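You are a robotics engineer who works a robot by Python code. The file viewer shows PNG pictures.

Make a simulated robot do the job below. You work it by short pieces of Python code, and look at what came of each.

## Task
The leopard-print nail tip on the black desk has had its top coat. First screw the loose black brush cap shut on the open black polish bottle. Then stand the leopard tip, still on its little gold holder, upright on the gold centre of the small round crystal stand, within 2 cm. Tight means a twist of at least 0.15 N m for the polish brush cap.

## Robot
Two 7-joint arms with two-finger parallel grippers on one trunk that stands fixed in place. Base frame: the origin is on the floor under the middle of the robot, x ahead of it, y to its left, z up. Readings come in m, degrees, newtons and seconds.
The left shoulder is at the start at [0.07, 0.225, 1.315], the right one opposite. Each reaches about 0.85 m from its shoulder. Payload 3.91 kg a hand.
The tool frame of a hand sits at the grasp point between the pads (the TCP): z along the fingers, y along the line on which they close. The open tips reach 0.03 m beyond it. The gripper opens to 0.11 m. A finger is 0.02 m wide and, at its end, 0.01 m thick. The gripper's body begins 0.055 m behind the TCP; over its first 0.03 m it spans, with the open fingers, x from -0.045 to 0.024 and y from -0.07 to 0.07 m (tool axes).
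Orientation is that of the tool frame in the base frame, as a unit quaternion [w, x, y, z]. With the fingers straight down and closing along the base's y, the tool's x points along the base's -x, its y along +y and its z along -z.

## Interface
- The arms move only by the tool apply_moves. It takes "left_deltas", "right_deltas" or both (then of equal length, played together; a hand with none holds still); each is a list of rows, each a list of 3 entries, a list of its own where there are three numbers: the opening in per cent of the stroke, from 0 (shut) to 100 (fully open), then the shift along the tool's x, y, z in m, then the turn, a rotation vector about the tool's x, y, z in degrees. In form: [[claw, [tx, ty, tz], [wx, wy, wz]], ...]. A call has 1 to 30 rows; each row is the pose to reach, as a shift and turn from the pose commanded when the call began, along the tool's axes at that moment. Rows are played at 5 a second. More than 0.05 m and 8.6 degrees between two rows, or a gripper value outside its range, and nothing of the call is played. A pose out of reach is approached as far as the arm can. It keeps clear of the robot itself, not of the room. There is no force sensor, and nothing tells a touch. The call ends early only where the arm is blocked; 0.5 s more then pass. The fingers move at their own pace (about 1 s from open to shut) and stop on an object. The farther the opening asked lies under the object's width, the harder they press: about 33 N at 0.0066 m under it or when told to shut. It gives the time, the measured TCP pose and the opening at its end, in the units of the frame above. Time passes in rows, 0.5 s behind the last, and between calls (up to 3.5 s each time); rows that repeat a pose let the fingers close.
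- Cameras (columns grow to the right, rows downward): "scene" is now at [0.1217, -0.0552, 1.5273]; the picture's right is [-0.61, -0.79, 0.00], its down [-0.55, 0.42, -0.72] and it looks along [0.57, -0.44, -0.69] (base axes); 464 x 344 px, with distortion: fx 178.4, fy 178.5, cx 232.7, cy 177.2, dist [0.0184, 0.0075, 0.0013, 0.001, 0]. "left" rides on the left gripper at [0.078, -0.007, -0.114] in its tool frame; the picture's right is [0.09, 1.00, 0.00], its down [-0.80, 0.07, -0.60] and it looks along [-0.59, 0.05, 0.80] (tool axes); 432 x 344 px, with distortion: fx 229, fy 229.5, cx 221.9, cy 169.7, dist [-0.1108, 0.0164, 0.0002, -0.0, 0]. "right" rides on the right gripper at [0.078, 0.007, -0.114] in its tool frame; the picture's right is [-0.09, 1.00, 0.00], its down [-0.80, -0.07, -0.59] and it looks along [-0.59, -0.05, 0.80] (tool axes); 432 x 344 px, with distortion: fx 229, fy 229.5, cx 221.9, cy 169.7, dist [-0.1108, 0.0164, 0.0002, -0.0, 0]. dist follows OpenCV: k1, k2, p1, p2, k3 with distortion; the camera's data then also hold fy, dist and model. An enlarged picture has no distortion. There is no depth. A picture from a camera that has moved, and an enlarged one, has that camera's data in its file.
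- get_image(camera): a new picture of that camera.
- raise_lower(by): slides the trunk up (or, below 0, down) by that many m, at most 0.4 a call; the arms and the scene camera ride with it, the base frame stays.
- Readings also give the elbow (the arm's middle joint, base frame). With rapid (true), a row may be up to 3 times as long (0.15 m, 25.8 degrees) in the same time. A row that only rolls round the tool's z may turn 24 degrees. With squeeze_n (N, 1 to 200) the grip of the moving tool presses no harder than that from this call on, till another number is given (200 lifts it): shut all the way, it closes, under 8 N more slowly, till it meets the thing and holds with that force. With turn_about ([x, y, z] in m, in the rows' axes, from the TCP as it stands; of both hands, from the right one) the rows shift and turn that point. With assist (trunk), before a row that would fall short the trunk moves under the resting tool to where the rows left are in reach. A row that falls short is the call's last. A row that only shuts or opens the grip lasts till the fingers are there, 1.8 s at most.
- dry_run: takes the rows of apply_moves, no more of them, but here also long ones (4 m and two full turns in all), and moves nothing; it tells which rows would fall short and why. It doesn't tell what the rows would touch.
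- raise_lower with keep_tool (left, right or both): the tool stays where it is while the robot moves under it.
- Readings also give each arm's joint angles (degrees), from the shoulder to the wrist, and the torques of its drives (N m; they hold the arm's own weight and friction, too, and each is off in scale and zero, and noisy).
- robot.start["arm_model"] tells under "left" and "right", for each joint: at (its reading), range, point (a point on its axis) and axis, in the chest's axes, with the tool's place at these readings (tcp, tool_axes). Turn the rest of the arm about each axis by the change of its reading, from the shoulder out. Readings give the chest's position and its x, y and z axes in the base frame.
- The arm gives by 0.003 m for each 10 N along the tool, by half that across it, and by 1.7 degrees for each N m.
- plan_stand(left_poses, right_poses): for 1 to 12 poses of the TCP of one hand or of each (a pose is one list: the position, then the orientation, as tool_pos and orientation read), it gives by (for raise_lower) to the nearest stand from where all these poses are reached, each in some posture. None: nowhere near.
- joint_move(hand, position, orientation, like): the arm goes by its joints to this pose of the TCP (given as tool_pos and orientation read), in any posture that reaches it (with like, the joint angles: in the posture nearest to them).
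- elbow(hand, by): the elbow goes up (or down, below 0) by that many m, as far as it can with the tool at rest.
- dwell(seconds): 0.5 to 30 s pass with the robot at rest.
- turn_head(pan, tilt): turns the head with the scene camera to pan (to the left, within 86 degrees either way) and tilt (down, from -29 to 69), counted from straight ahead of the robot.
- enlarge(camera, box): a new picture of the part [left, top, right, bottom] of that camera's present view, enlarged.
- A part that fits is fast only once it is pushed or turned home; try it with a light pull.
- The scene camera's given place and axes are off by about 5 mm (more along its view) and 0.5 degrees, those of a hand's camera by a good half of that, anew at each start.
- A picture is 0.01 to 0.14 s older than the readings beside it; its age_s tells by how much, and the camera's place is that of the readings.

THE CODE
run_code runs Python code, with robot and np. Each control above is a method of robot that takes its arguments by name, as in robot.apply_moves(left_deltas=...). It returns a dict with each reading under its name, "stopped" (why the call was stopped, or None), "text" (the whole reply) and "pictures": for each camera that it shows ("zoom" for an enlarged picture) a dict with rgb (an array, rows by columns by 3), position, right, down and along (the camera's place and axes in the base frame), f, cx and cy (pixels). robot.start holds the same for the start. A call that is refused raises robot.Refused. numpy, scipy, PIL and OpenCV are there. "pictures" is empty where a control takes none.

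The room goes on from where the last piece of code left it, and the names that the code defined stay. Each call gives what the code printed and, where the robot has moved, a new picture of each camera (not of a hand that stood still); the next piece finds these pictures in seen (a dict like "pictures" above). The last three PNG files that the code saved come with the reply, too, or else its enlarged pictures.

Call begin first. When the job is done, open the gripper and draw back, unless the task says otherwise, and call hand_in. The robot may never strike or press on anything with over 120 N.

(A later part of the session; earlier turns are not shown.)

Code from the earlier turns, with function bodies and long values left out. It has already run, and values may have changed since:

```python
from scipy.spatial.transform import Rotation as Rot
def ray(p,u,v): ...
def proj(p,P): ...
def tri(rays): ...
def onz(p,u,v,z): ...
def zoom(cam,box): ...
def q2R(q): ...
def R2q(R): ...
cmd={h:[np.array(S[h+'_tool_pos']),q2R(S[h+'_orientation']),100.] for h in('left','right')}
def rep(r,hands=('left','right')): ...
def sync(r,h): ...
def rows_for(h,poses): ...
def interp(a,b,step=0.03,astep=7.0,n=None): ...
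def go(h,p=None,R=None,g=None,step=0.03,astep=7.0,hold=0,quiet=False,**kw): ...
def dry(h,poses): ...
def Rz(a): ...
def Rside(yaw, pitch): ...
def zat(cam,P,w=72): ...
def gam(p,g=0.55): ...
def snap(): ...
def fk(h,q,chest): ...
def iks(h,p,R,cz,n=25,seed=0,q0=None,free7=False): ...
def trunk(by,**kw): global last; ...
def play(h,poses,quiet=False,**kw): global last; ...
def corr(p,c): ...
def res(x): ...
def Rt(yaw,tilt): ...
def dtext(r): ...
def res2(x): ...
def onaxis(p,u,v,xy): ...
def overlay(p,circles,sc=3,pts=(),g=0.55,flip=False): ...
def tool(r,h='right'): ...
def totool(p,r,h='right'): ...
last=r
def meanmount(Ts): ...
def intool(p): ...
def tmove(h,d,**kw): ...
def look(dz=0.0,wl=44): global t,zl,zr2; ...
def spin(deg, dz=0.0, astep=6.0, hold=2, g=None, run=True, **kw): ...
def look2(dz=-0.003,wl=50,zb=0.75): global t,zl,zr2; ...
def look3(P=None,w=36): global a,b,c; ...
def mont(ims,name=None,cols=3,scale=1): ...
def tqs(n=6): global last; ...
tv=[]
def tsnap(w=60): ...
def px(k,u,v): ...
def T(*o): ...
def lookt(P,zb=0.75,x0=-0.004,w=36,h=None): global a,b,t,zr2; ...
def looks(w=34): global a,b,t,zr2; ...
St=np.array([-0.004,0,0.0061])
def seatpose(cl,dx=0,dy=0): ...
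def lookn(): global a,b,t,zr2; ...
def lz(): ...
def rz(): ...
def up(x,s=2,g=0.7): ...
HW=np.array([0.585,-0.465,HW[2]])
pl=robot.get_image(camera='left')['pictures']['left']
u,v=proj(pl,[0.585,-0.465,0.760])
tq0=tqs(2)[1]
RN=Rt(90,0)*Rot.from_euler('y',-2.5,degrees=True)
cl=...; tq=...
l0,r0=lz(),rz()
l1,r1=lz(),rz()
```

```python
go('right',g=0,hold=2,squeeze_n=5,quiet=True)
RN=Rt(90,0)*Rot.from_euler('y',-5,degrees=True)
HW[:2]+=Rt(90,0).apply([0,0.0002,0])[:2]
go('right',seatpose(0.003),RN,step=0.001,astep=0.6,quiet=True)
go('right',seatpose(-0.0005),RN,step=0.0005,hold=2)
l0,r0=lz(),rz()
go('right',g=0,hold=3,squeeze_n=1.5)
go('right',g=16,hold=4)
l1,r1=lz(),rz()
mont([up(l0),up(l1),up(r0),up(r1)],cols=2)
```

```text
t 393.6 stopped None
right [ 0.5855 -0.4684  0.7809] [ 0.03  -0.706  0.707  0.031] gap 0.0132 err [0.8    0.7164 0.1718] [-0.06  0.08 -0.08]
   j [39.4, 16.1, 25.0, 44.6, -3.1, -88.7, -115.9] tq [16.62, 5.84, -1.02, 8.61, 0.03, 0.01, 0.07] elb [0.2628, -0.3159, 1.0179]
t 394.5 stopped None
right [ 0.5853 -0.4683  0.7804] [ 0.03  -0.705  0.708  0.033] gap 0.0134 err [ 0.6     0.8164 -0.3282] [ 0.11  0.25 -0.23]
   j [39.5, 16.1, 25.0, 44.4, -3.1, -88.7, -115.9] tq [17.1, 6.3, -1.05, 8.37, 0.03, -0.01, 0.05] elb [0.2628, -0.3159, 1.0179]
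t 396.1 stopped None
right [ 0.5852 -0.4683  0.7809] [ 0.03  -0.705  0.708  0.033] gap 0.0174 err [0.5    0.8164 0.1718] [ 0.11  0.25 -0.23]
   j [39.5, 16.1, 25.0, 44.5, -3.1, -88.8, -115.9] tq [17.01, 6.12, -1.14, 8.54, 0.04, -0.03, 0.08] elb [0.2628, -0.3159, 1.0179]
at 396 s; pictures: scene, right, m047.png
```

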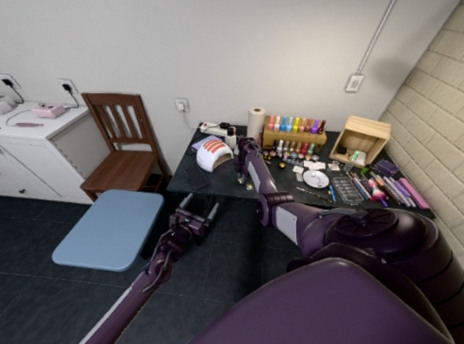

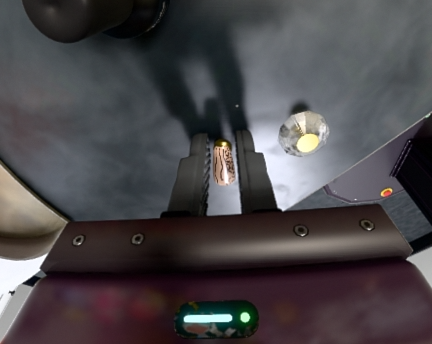

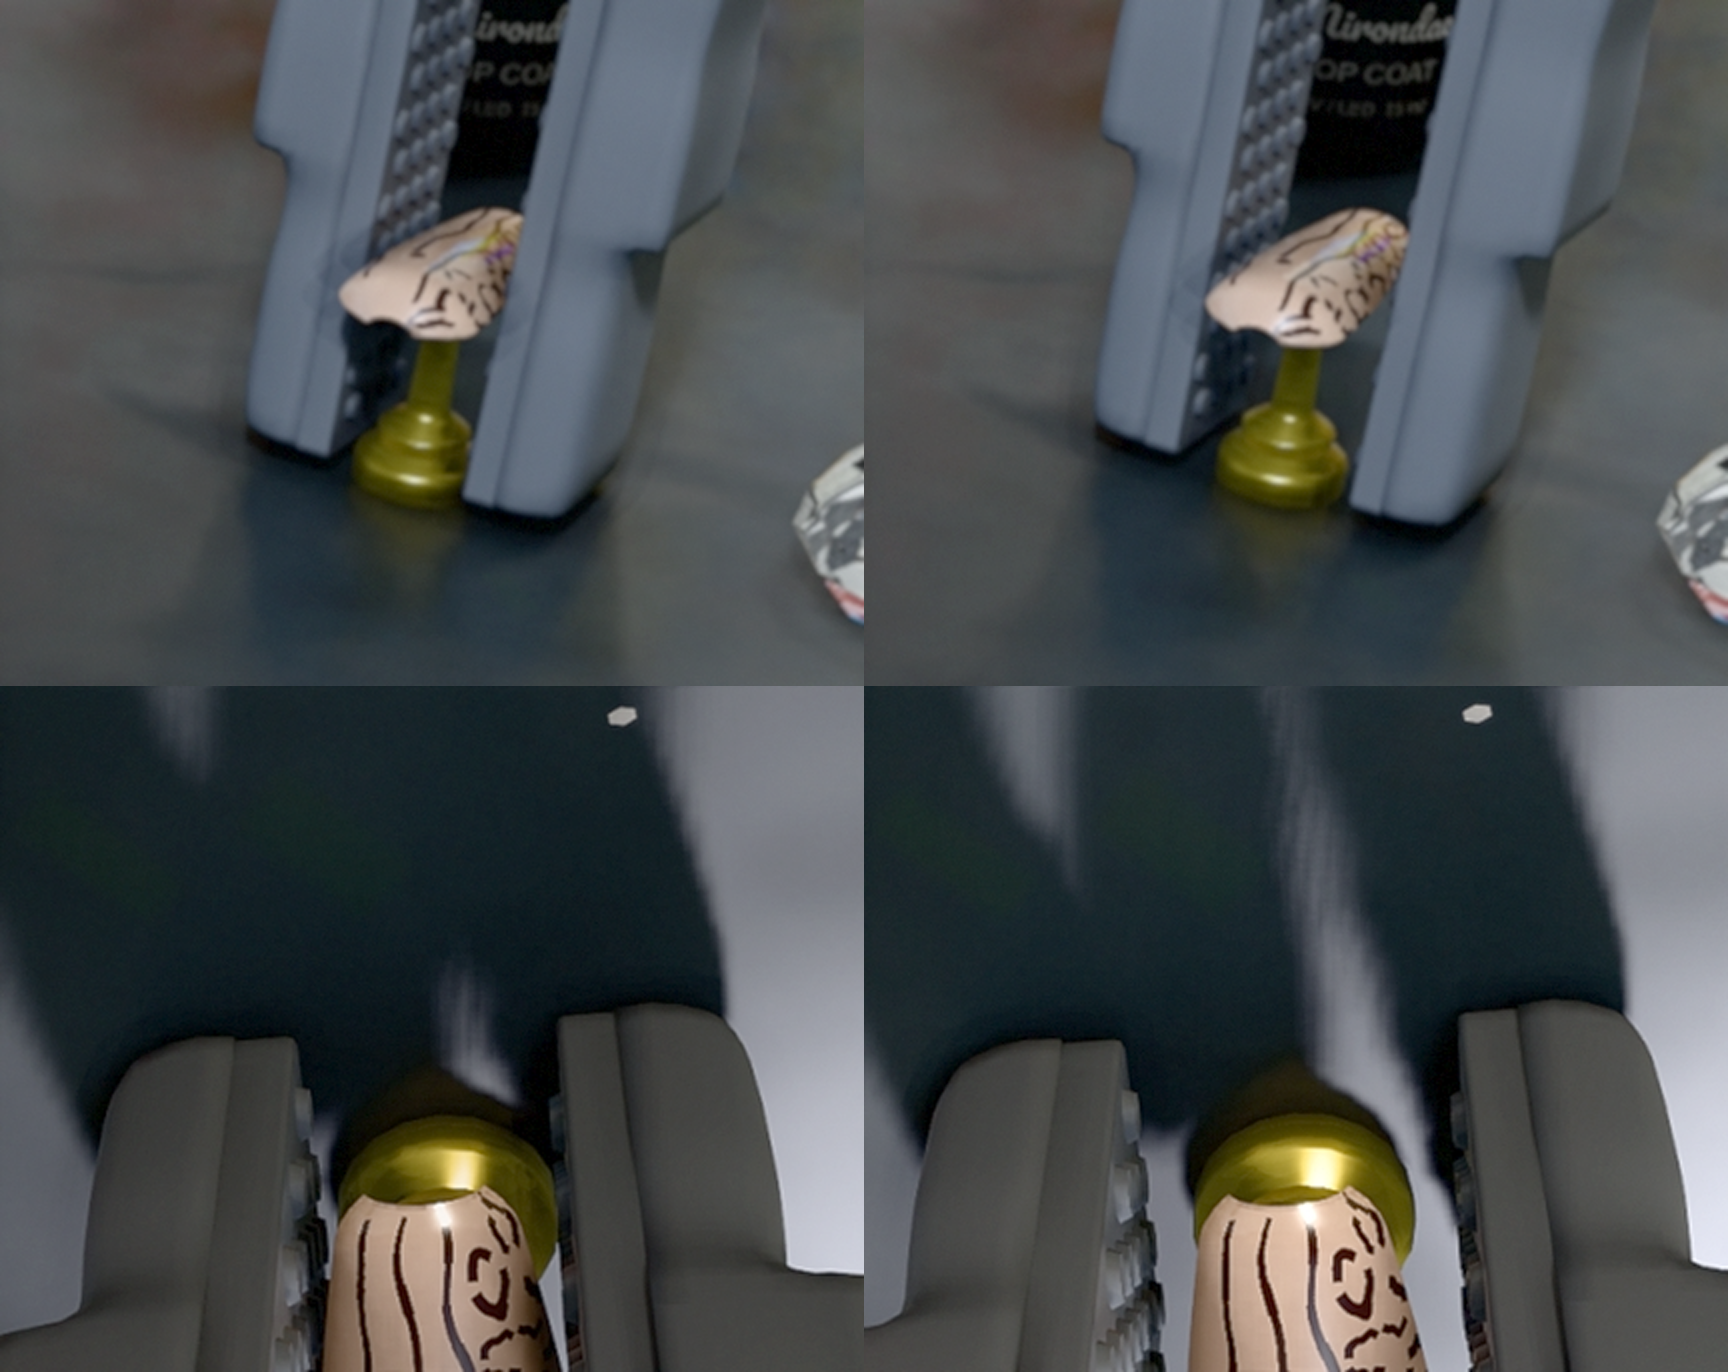

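```python
go('right',g=32,hold=2,squeeze_n=6,quiet=True)
P0=cmd['right'][0].copy()
go('right',P0+[0,0,0.055],step=0.006,quiet=True)
TIP=np.array([0.5850,-0.4645,0.762])
go('right',[0.575,-0.4665,0.86],Rt(45,15),step=0.012,astep=6,quiet=True)
go('right',[0.556,-0.4665,0.835],Rt(0,40),step=0.012,astep=6,hold=3)
zs2=zat('right',TIP,60)
mont([up(tv[1][0])[::-1,::-1],up(zs2)[::-1,::-1]],cols=2)
```

```text
t 405.6 stopped None
right [ 0.5556 -0.4656  0.8361] [ 0.343 -0.002  0.94   0.001] gap 0.0355 err [-0.4  0.9  1.1] [ 0.03 -0.09  0.25]
   j [23.2, -7.3, 56.6, 88.4, -32.2, -70.2, -25.9] tq [12.19, 4.82, -4.34, 7.91, -0.2, 0.69, 0.02] elb [0.1989, -0.2035, 0.9509]
at 406 s; pictures: scene, right, m048.png
```

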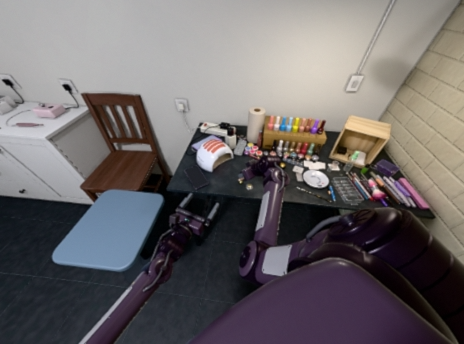

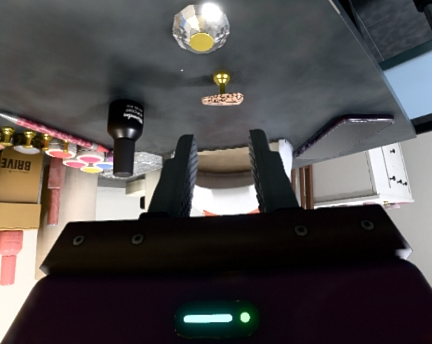

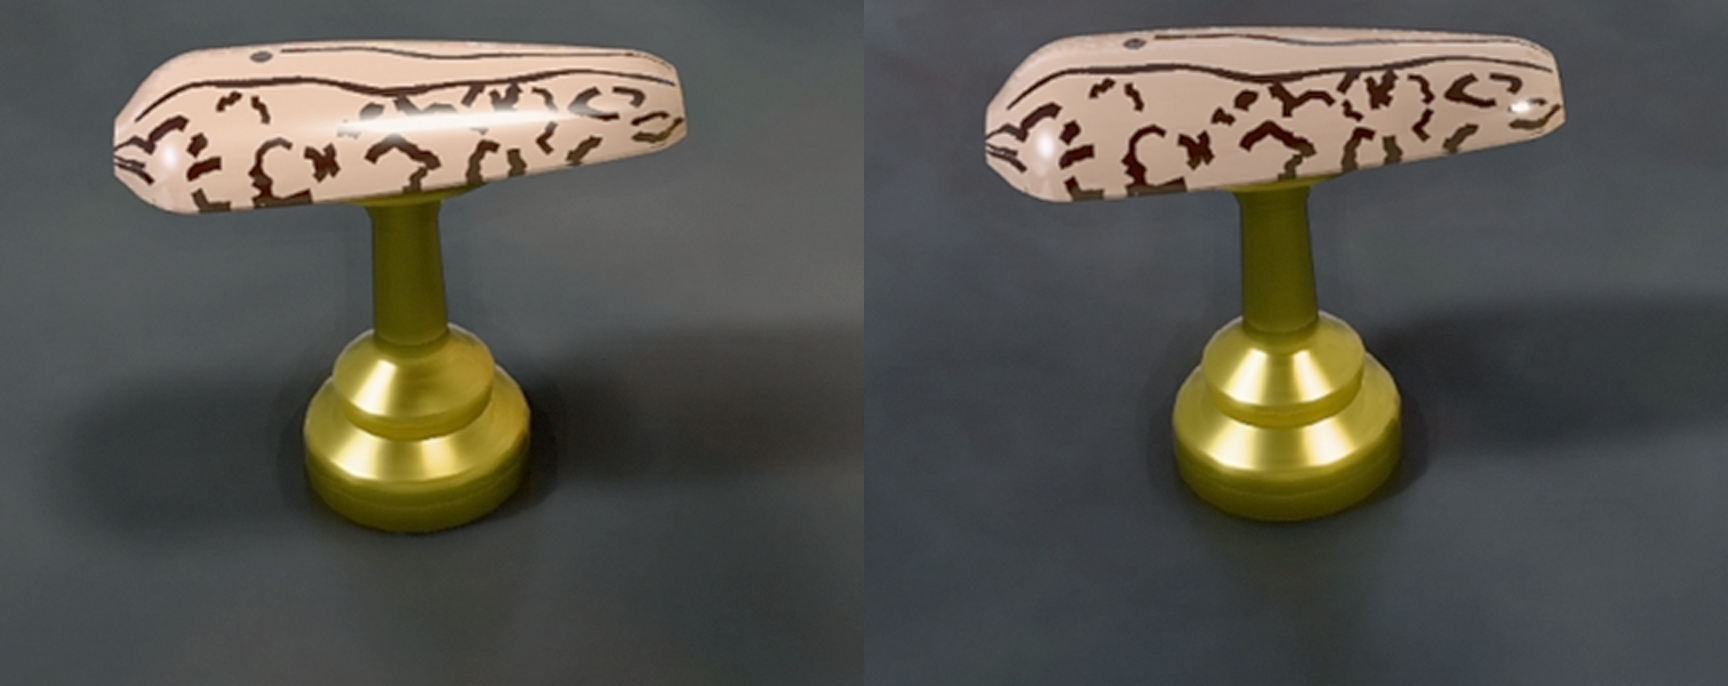

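```python
go('right',[0.575,-0.4665,0.86],Rt(45,15),step=0.012,astep=6,quiet=True)
HB=np.array([HW[0],HW[1],0.75])
go('right',[HB[0],HB[1]-0.004,0.85],Rt(90,0),g=26,step=0.012,astep=6,quiet=True)
go('right',[HB[0],HB[1]-0.004,0.812],step=0.006,hold=3)
lookt(HB+[0,0,0.02],w=40)
```

```text
t 412.0 stopped None
right [ 0.5865 -0.4704  0.8108] [ 0.    -0.707  0.707  0.001] gap 0.0286 err [ 1.8 -1.8 -1.2] [0.08 0.08 0.  ]
   j [42.4, 23.4, 20.5, 41.3, -52.5, -87.2, -68.2] tq [16.79, 6.2, 0.23, 8.3, 0.1, 0.01, 0.07] elb [0.2655, -0.3495, 1.0339]
at 412 s; pictures: scene, right, m049.png
```

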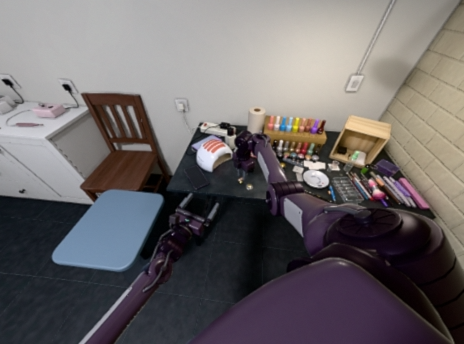

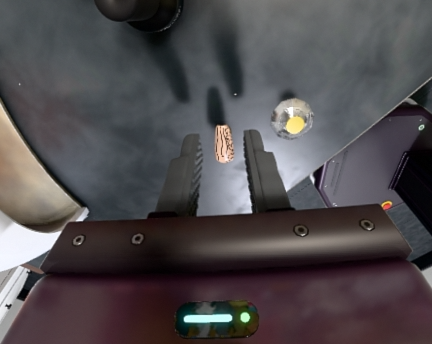

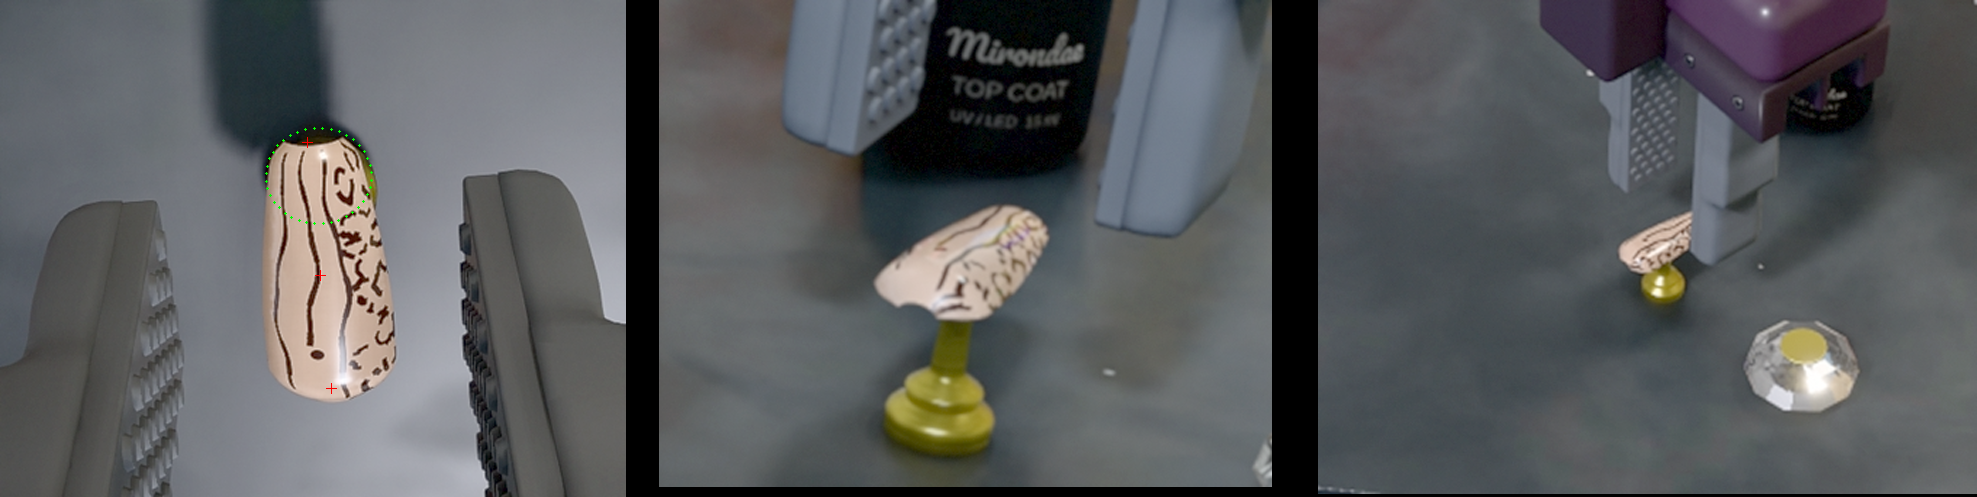

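```python
tmove('right',[0,0.0004,0.02],step=0.005,quiet=True)
go('right',[*cmd['right'][0][:2],0.7825],step=0.003,hold=2)
go('right',g=17,hold=2,squeeze_n=6,quiet=True)
l0,r0=lz(),rz()
mont([up(l0),up(r0)],cols=2)
```

```text
t 414.9 stopped None
right [ 0.5864 -0.4686  0.7823] [ 0.    -0.707  0.707  0.001] gap 0.0286 err [ 2.1  0.  -0.2] [0.08 0.08 0.  ]
   j [42.0, 24.5, 15.6, 37.1, -47.8, -80.9, -70.6] tq [16.66, 6.69, 0.47, 8.38, 0.03, 0.08, 0.09] elb [0.264, -0.3553, 1.0342]
at 417 s; pictures: scene, right, m050.png
```

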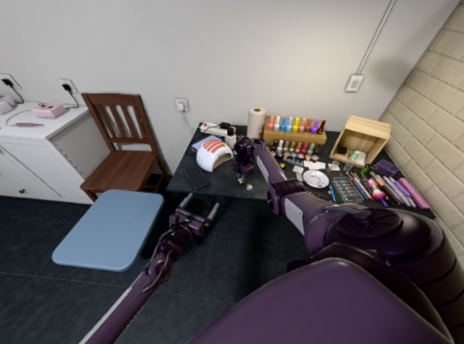

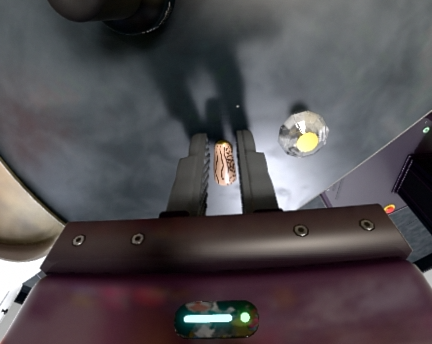

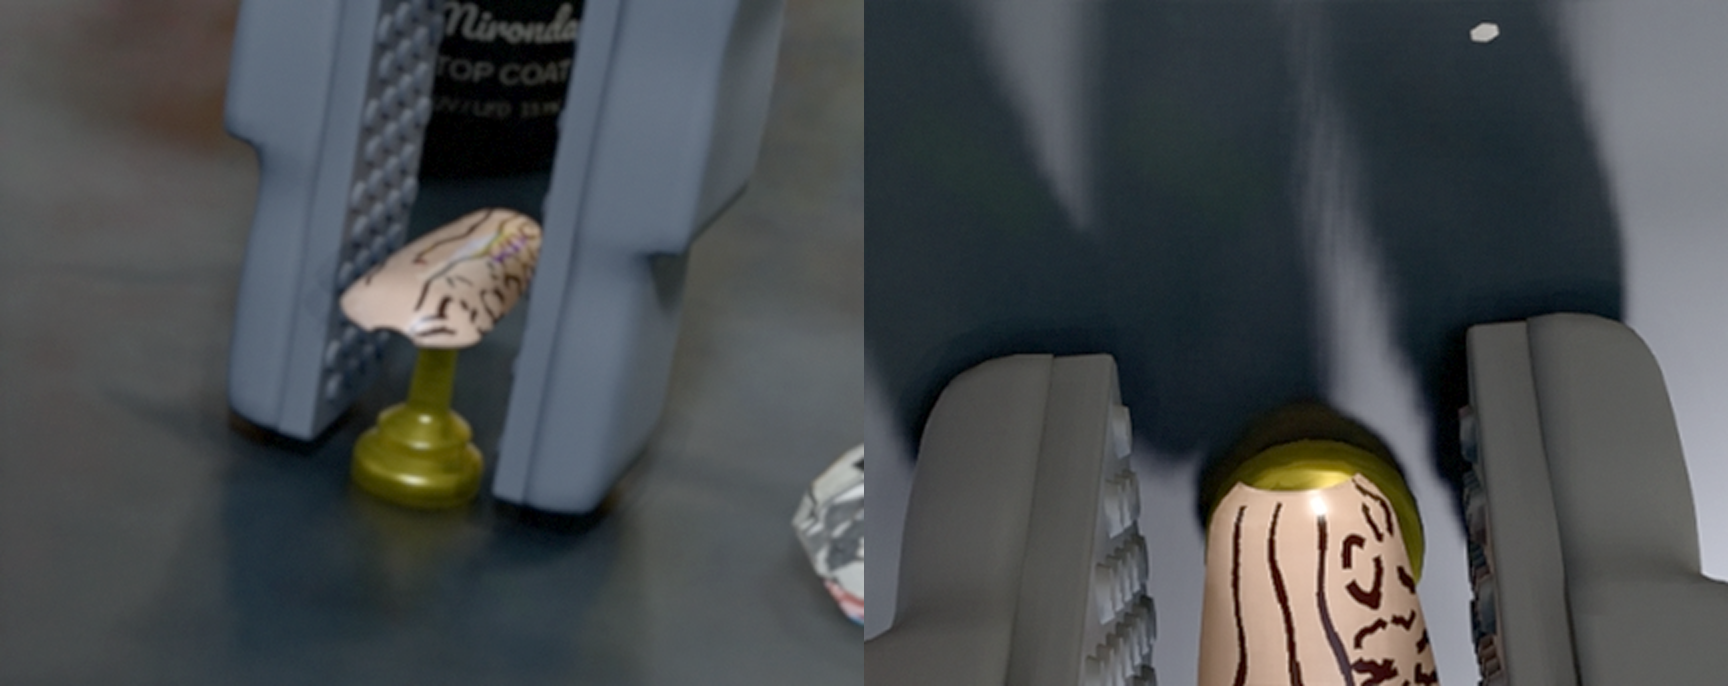

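```python
tmove('right',[0,0.0006,0],hold=2,quiet=True)
go('right',g=0,hold=5,squeeze_n=6)
l0,r0=lz(),rz()
Pg=cmd['right'][0].copy()
go('right',Pg+[0,0,0.004],step=0.0006,hold=2)
l1,r1=lz(),rz()
mont([up(l0),up(l1),up(r0),up(r1)],cols=2)
```

```text
t 419.6 stopped None
right [ 0.5848 -0.4691  0.7826] [ 0.     0.708 -0.706 -0.001] gap 0.0134 err [ 1.1 -0.5  0.1] [0.08 0.08 0.16]
   j [41.9, 24.5, 15.8, 37.3, -48.1, -81.2, -70.4] tq [16.97, 6.59, 0.52, 8.04, 0.12, 0.03, 0.06] elb [0.2649, -0.3516, 1.0354]
t 421.5 stopped None
right [ 0.5861 -0.4695  0.7862] [ 0.     0.708 -0.706 -0.001] gap 0.0134 err [ 2.4 -0.9 -0.3] [0.08 0.08 0.16]
   j [42.0, 24.4, 16.3, 37.6, -48.6, -81.8, -70.1] tq [17.65, 6.59, 0.37, 8.05, 0.13, -0.03, 0.07] elb [0.2649, -0.3516, 1.0354]
at 422 s; pictures: scene, right, m051.png
```

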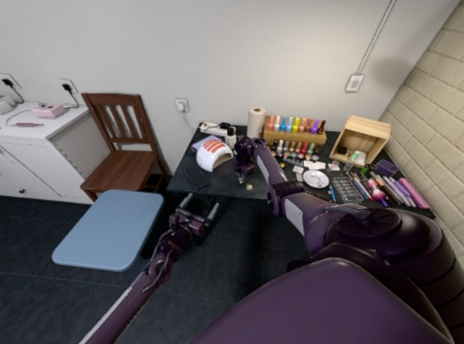

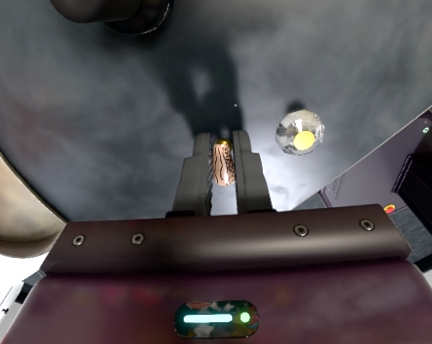

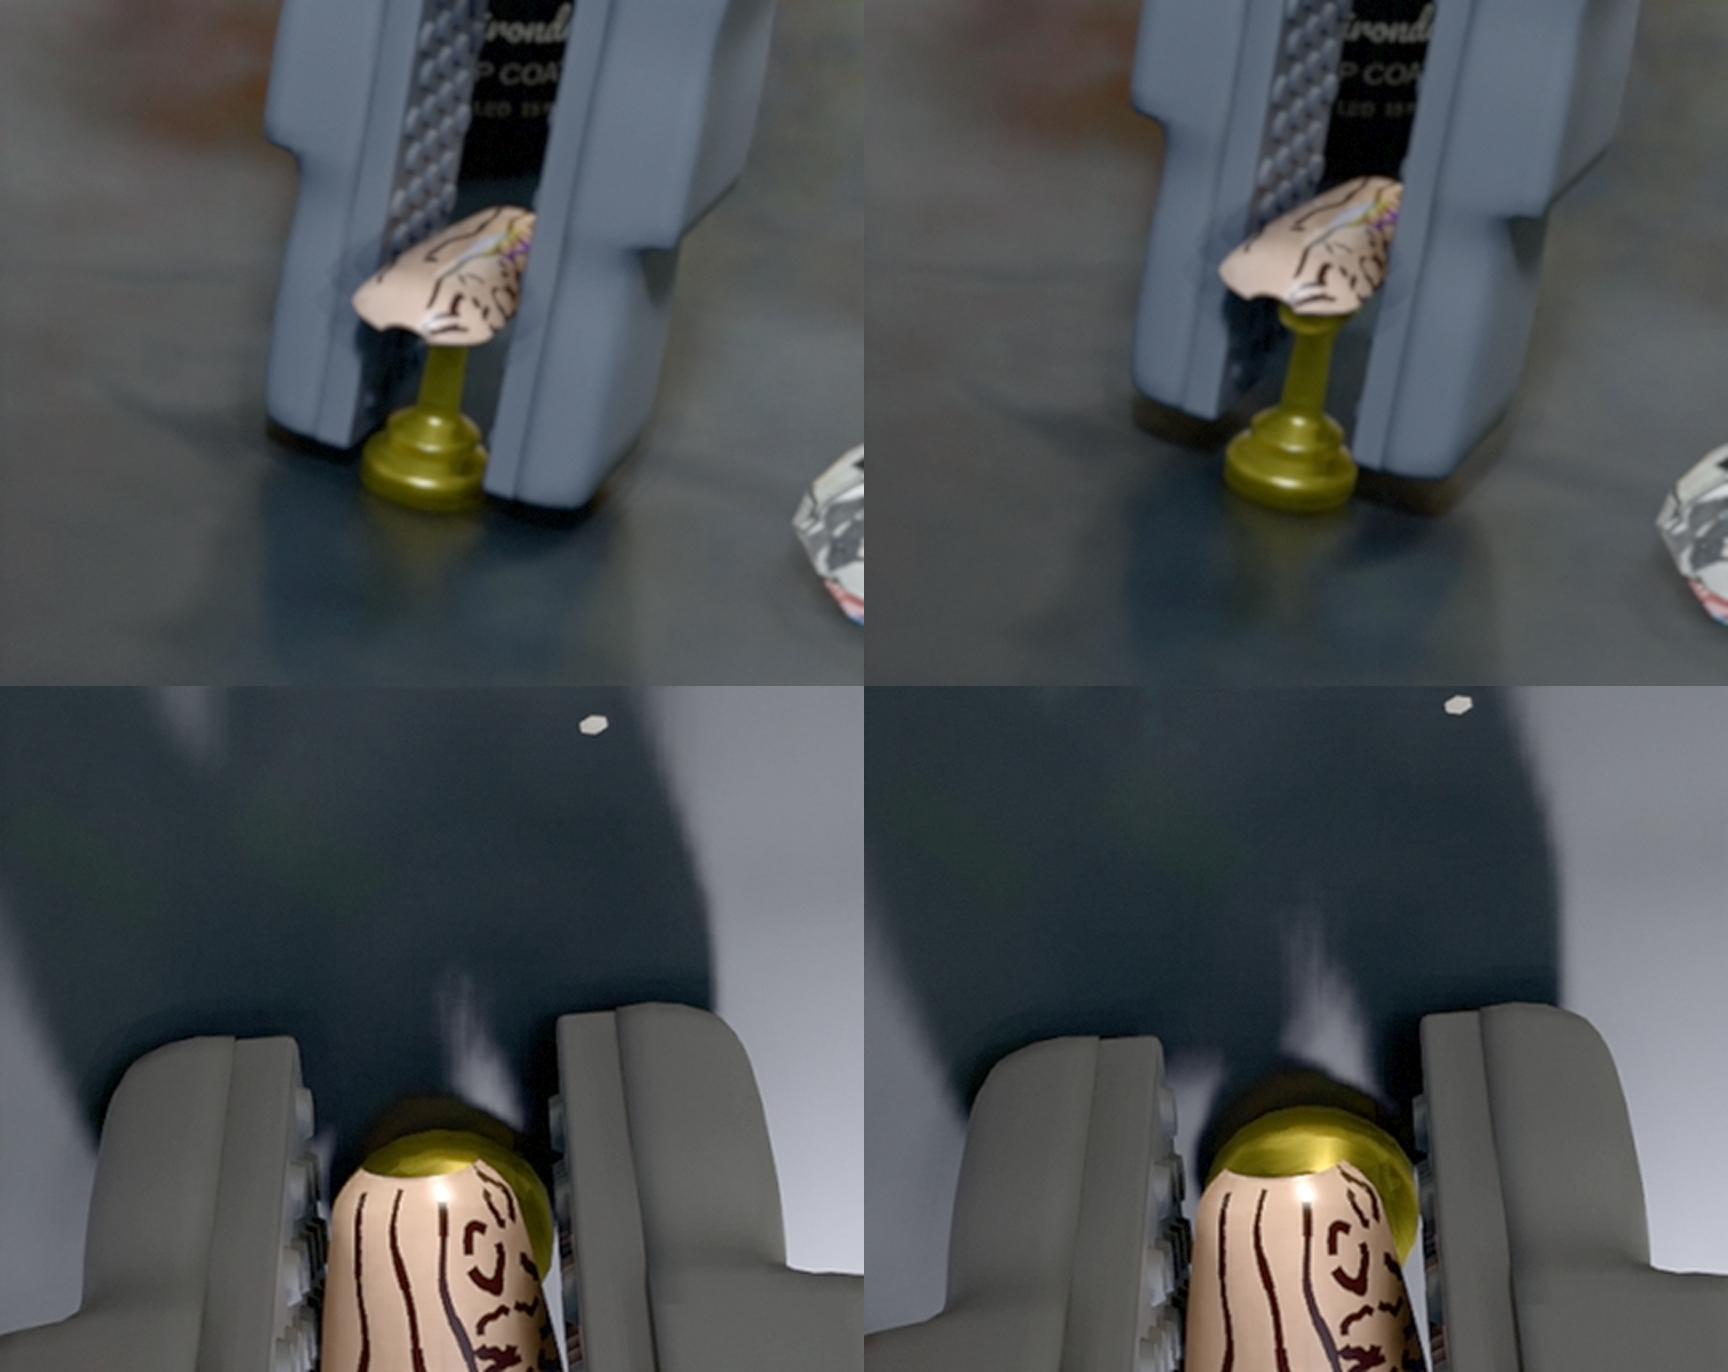

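```python
go('right',g=0,hold=2,squeeze_n=18)
tq0=tqs(3)[1]
for cl in(0.0,-0.0015,-0.003,-0.0042,-0.0054):
    go('right',Pg+[0,0,cl],step=0.0005,hold=1,quiet=True)
    tq=tqs(2)[1]; print(cl,last['right_tool_pos'],(tq-tq0).round(2))
    if cl==-0.003: l0,r0=lz(),rz()
    if (tq-tq0)[0]<-4.8: break
l1,r1=lz(),rz()
mont([up(l0),up(l1),up(r0),up(r1)],cols=2)
```

```text
t 422.3 stopped None
right [ 0.5863 -0.4696  0.7867] [ 0.     0.708 -0.706 -0.002] gap 0.0129 err [ 2.6 -1.   0.2] [0.16 0.16 0.16]
   j [42.2, 24.4, 16.3, 37.4, -48.6, -81.9, -70.2] tq [17.48, 7.15, 0.54, 7.94, 0.19, -0.07, 0.01] elb [0.266, -0.3538, 1.0382]
0.0 [0.5843, -0.4695, 0.7829] [ 0.16  0.04 -0.07 -0.09 -0.01 -0.01  0.01]
-0.0015 [0.585, -0.4686, 0.7823] [-0.62  0.17 -0.08 -0.34  0.   -0.02  0.  ]
-0.003 [0.585, -0.4686, 0.7814] [-2.06  0.08 -0.27 -1.27  0.01 -0.23  0.01]
-0.0042 [0.5851, -0.4704, 0.7809] [-2.92 -1.11 -0.23 -1.52 -0.02 -0.04  0.01]
-0.0054 [0.5852, -0.4703, 0.7808] [-3.34 -1.05 -0.46 -2.22  0.02  0.01  0.01]
at 435 s; pictures: scene, right, left, m052.png
```

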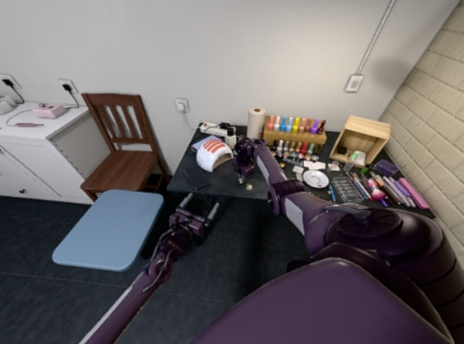

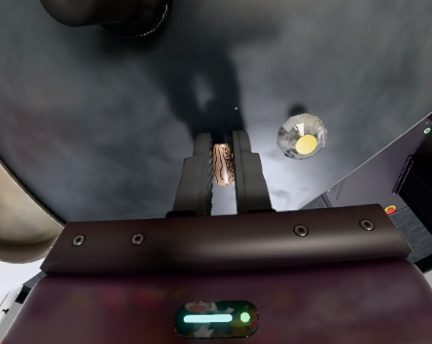

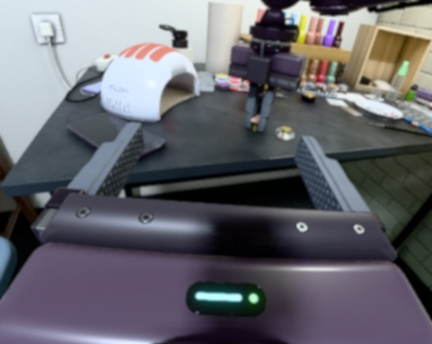

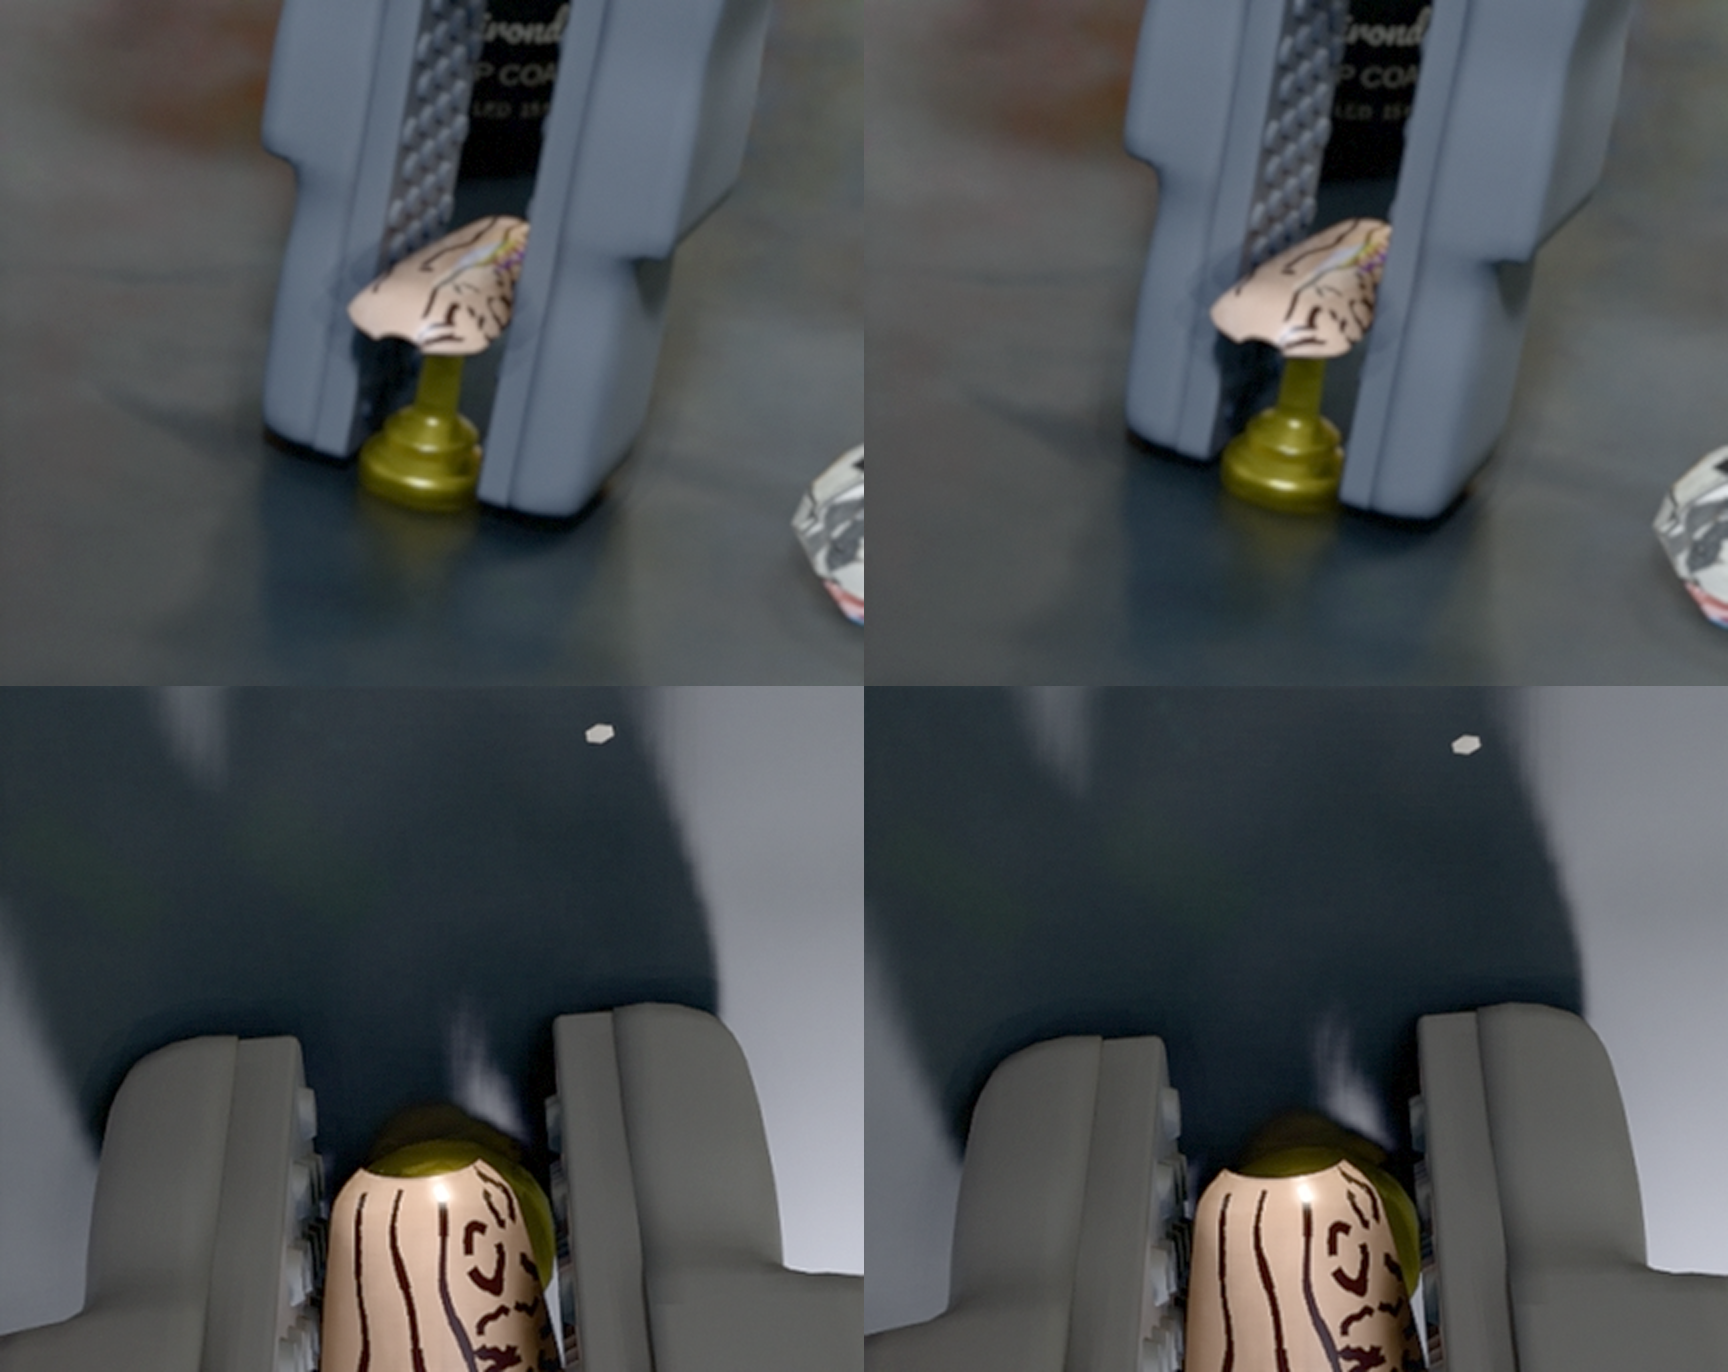

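```python
for cl in(-0.0066,-0.0078):
    go('right',Pg+[0,0,cl],step=0.0005,hold=1,quiet=True)
    tq=tqs(2)[1]; print(cl,last['right_tool_pos'],(tq-tq0).round(2))
robot.dwell(seconds=1.5)
l0,r0=lz(),rz()
go('right',Pg+[0,0,-0.0005],step=0.0008,hold=1,quiet=True)
go('right',g=0,hold=2,squeeze_n=7,quiet=True)
go('right',Pg+[0,0,0.004],step=0.0006,hold=2)
l1,r1=lz(),rz()
mont([up(l0),up(l1),up(r0),up(r1)],cols=2)
```

```text
-0.0066 [0.5856, -0.4705, 0.7806] [-4.07 -1.51 -0.35 -2.15  0.08  0.18  0.04]
-0.0078 [0.5852, -0.4704, 0.7826] [-5.23 -1.58 -0.68 -3.26  0.15  0.26  0.  ]
t 445.1 stopped None
right [ 0.585  -0.4684  0.787 ] [-0.001 -0.707  0.708 -0.002] gap 0.0128 err [1.3 0.2 0.5] [-0.24 -0.08 -0.08]
   j [41.9, 24.4, 16.1, 37.9, -48.9, -81.7, -69.6] tq [17.12, 7.13, 0.58, 8.13, 0.11, 0.02, 0.06] elb [0.2636, -0.3547, 1.0365]
at 445 s; pictures: scene, right, left, m053.png
```

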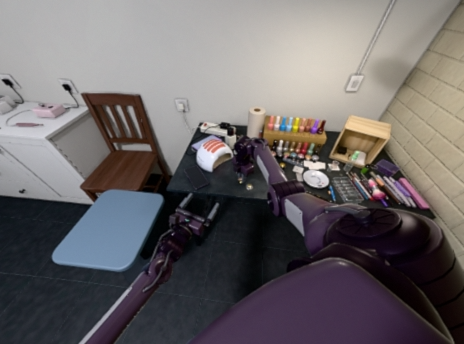

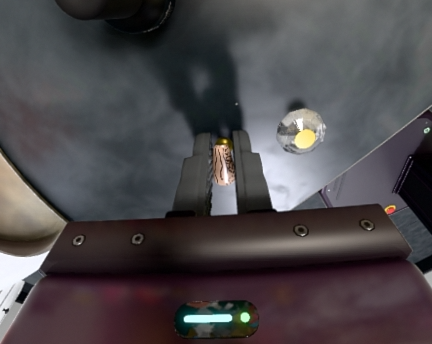

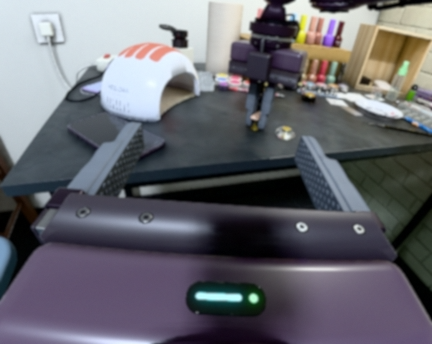

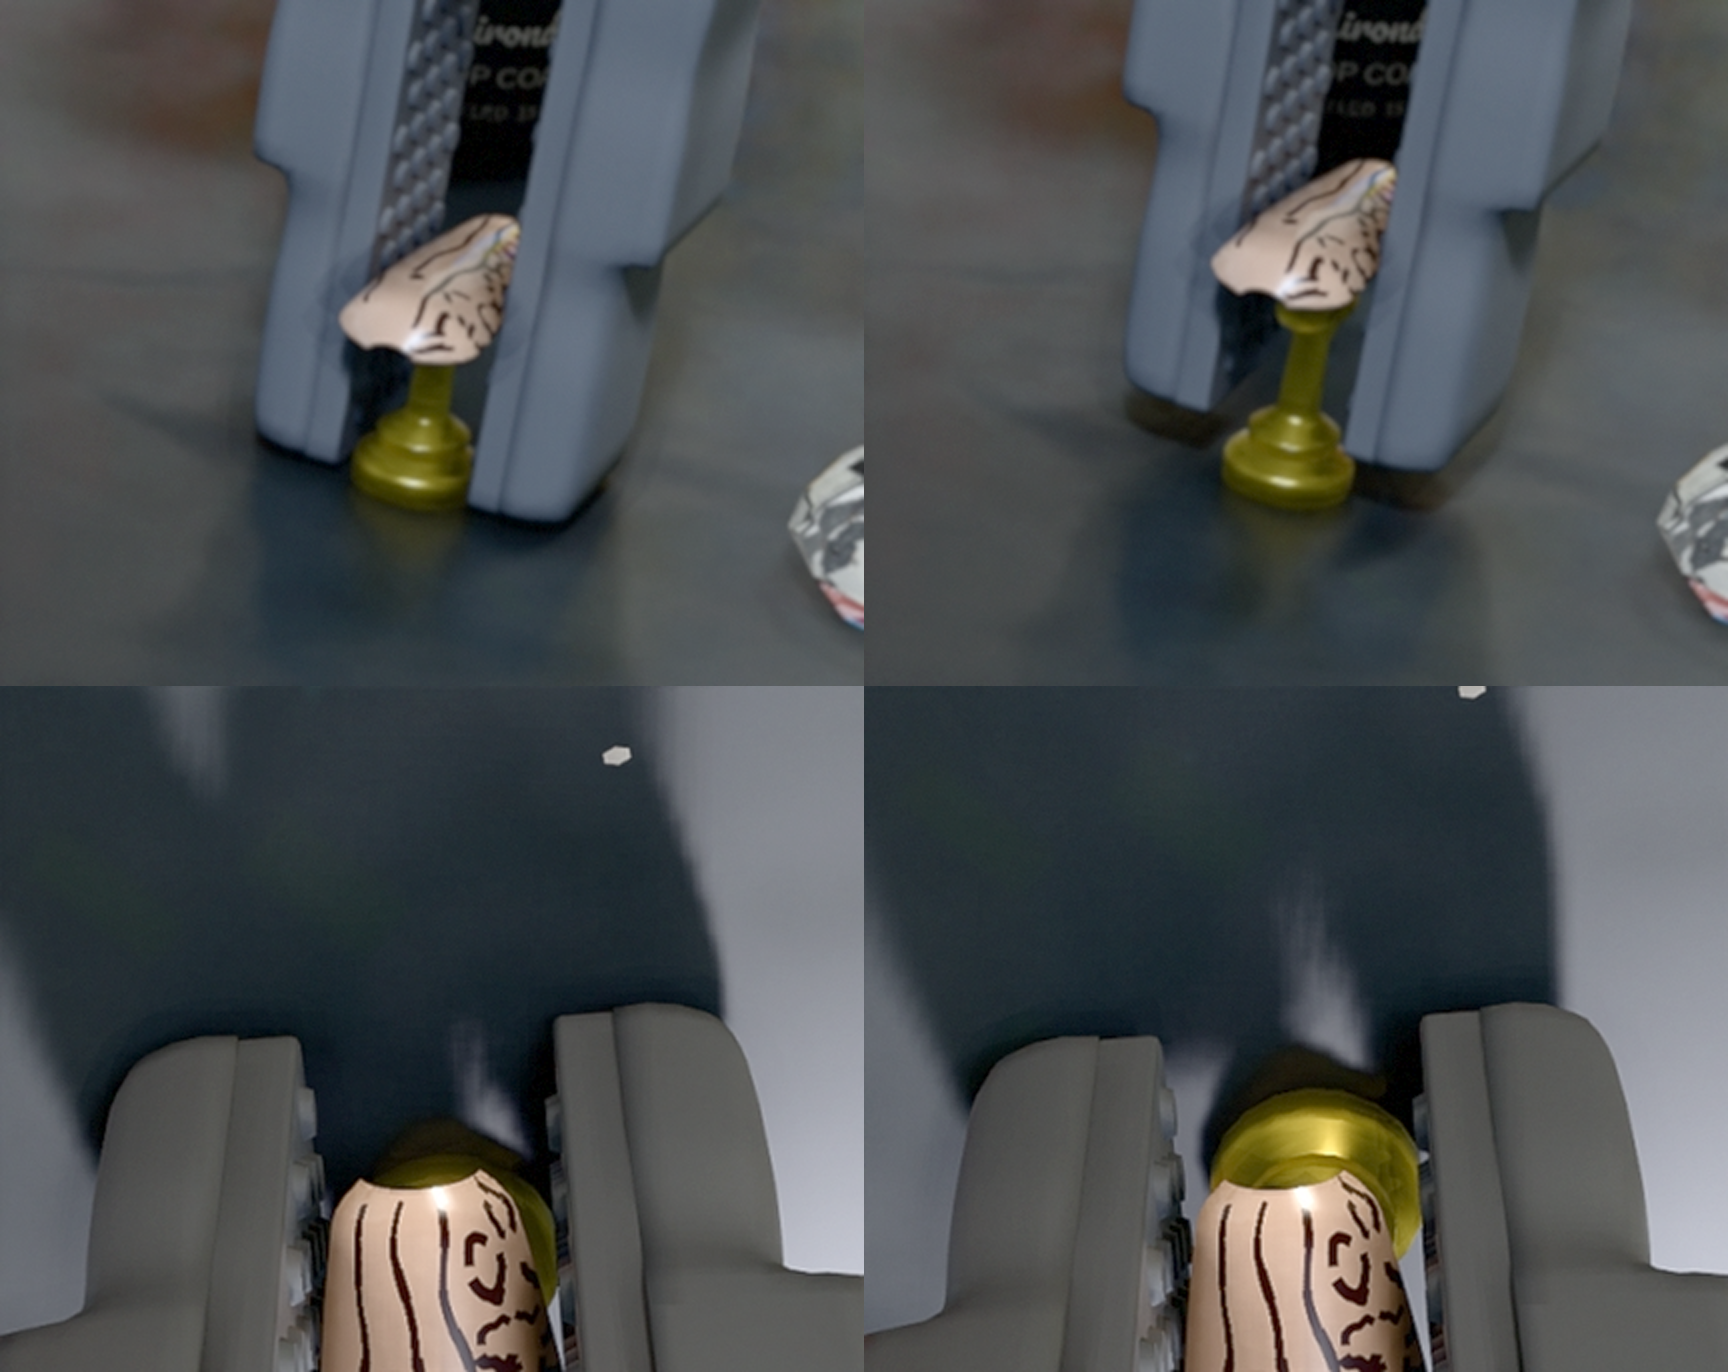

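```python
Rv=Rt(90,0)
HW=Pg+Rv.apply(St)+Rv.apply([0.0006,0.0005,0])
RN=Rv*Rot.from_euler('y',-2.5,degrees=True)
go('right',g=0,hold=2,squeeze_n=4,quiet=True)
go('right',seatpose(0.004),RN,step=0.001,astep=0.6,hold=1,quiet=True)
go('right',seatpose(-0.0002),RN,step=0.0005,hold=2)
l0,r0=lz(),rz()
mont([up(l0),up(r0)],cols=2)
```

```text
t 449.4 stopped None
right [ 0.584  -0.4701  0.7822] [ 0.014 -0.706  0.707  0.015] gap 0.0135 err [ 0.8    -0.6377  0.0803] [-0.15  0.08 -0.08]
   j [43.5, 24.9, 17.5, 34.1, -48.6, -80.7, -71.5] tq [17.58, 6.33, 0.31, 8.03, 0.07, 0.04, 0.06] elb [0.2669, -0.3577, 1.0418]
at 449 s; pictures: scene, right, m054.png
```

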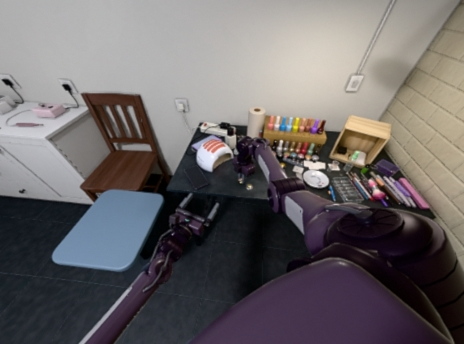

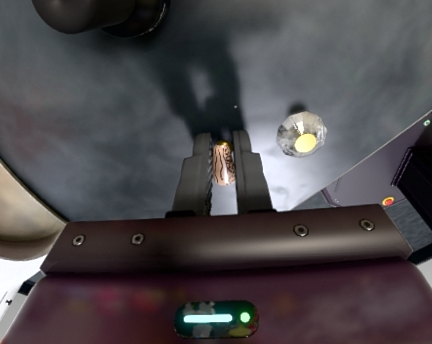

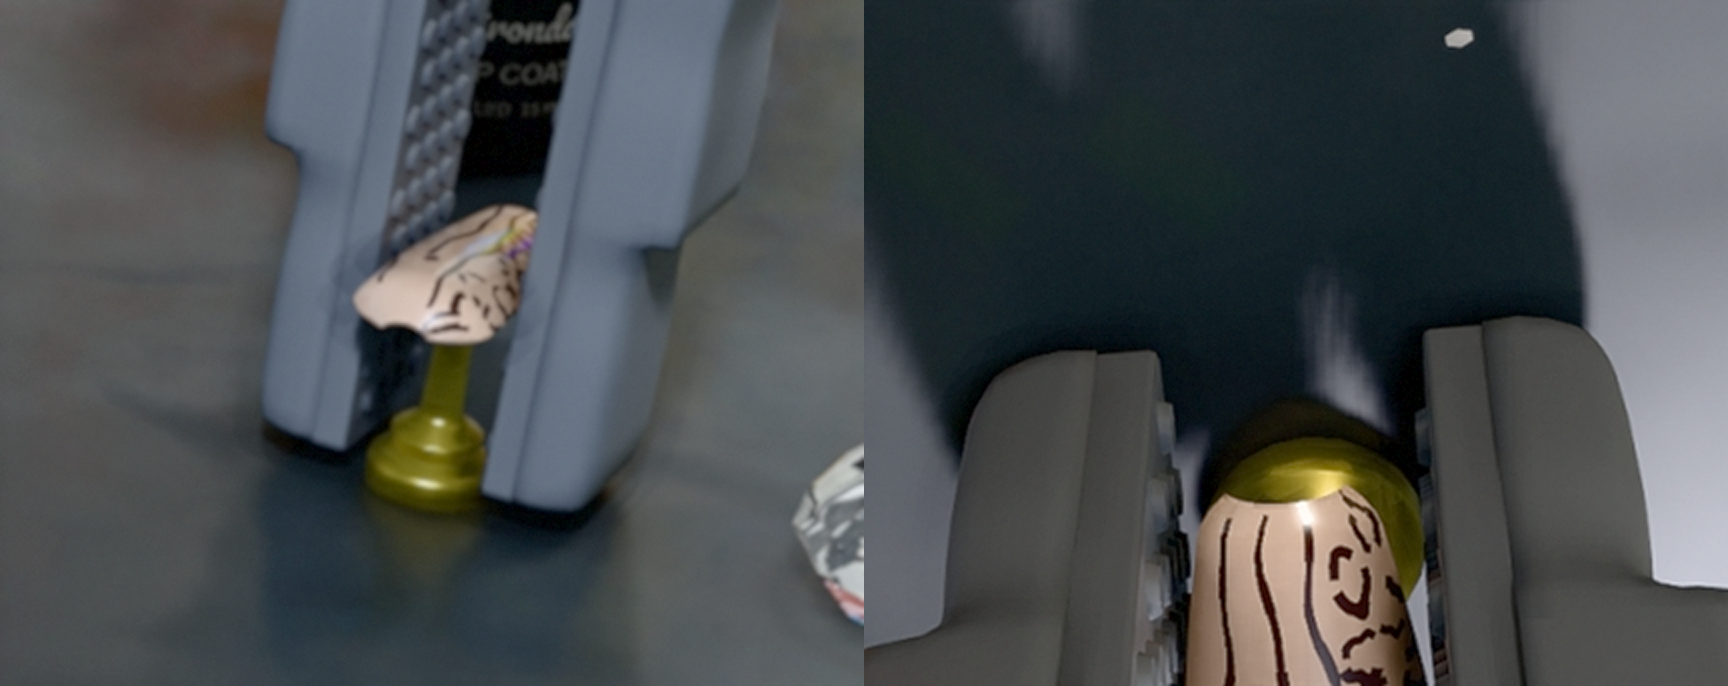

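```python
go('right',g=0,hold=2,squeeze_n=15,quiet=True)
go('right',g=0,hold=3,squeeze_n=200)
l0,r0=lz(),rz()
go('right',seatpose(0.0045),RN,step=0.0007,hold=2)
l1,r1=lz(),rz()
mont([up(l0),up(l1),up(r0),up(r1)],cols=2)
```

```text
t 451.0 stopped None
right [ 0.5836 -0.4698  0.7827] [ 0.014 -0.707  0.707  0.018] gap 0.0127 err [ 0.4    -0.3377  0.5803] [0.09 0.32 0.01]
   j [43.6, 24.9, 17.7, 34.1, -48.8, -81.0, -71.4] tq [17.46, 6.5, 0.39, 8.03, 0.06, 0.05, 0.06] elb [0.2681, -0.3543, 1.0428]
t 452.9 stopped None
right [ 0.5847 -0.4701  0.7867] [ 0.014 -0.707  0.707  0.018] gap 0.0127 err [ 1.5    -0.6377 -0.1197] [0.09 0.32 0.01]
   j [43.8, 24.9, 18.0, 34.3, -49.3, -81.6, -71.2] tq [17.44, 6.92, 0.28, 8.16, 0.06, 0.04, 0.07] elb [0.2671, -0.3563, 1.0435]
at 453 s; pictures: scene, right, m055.png
```

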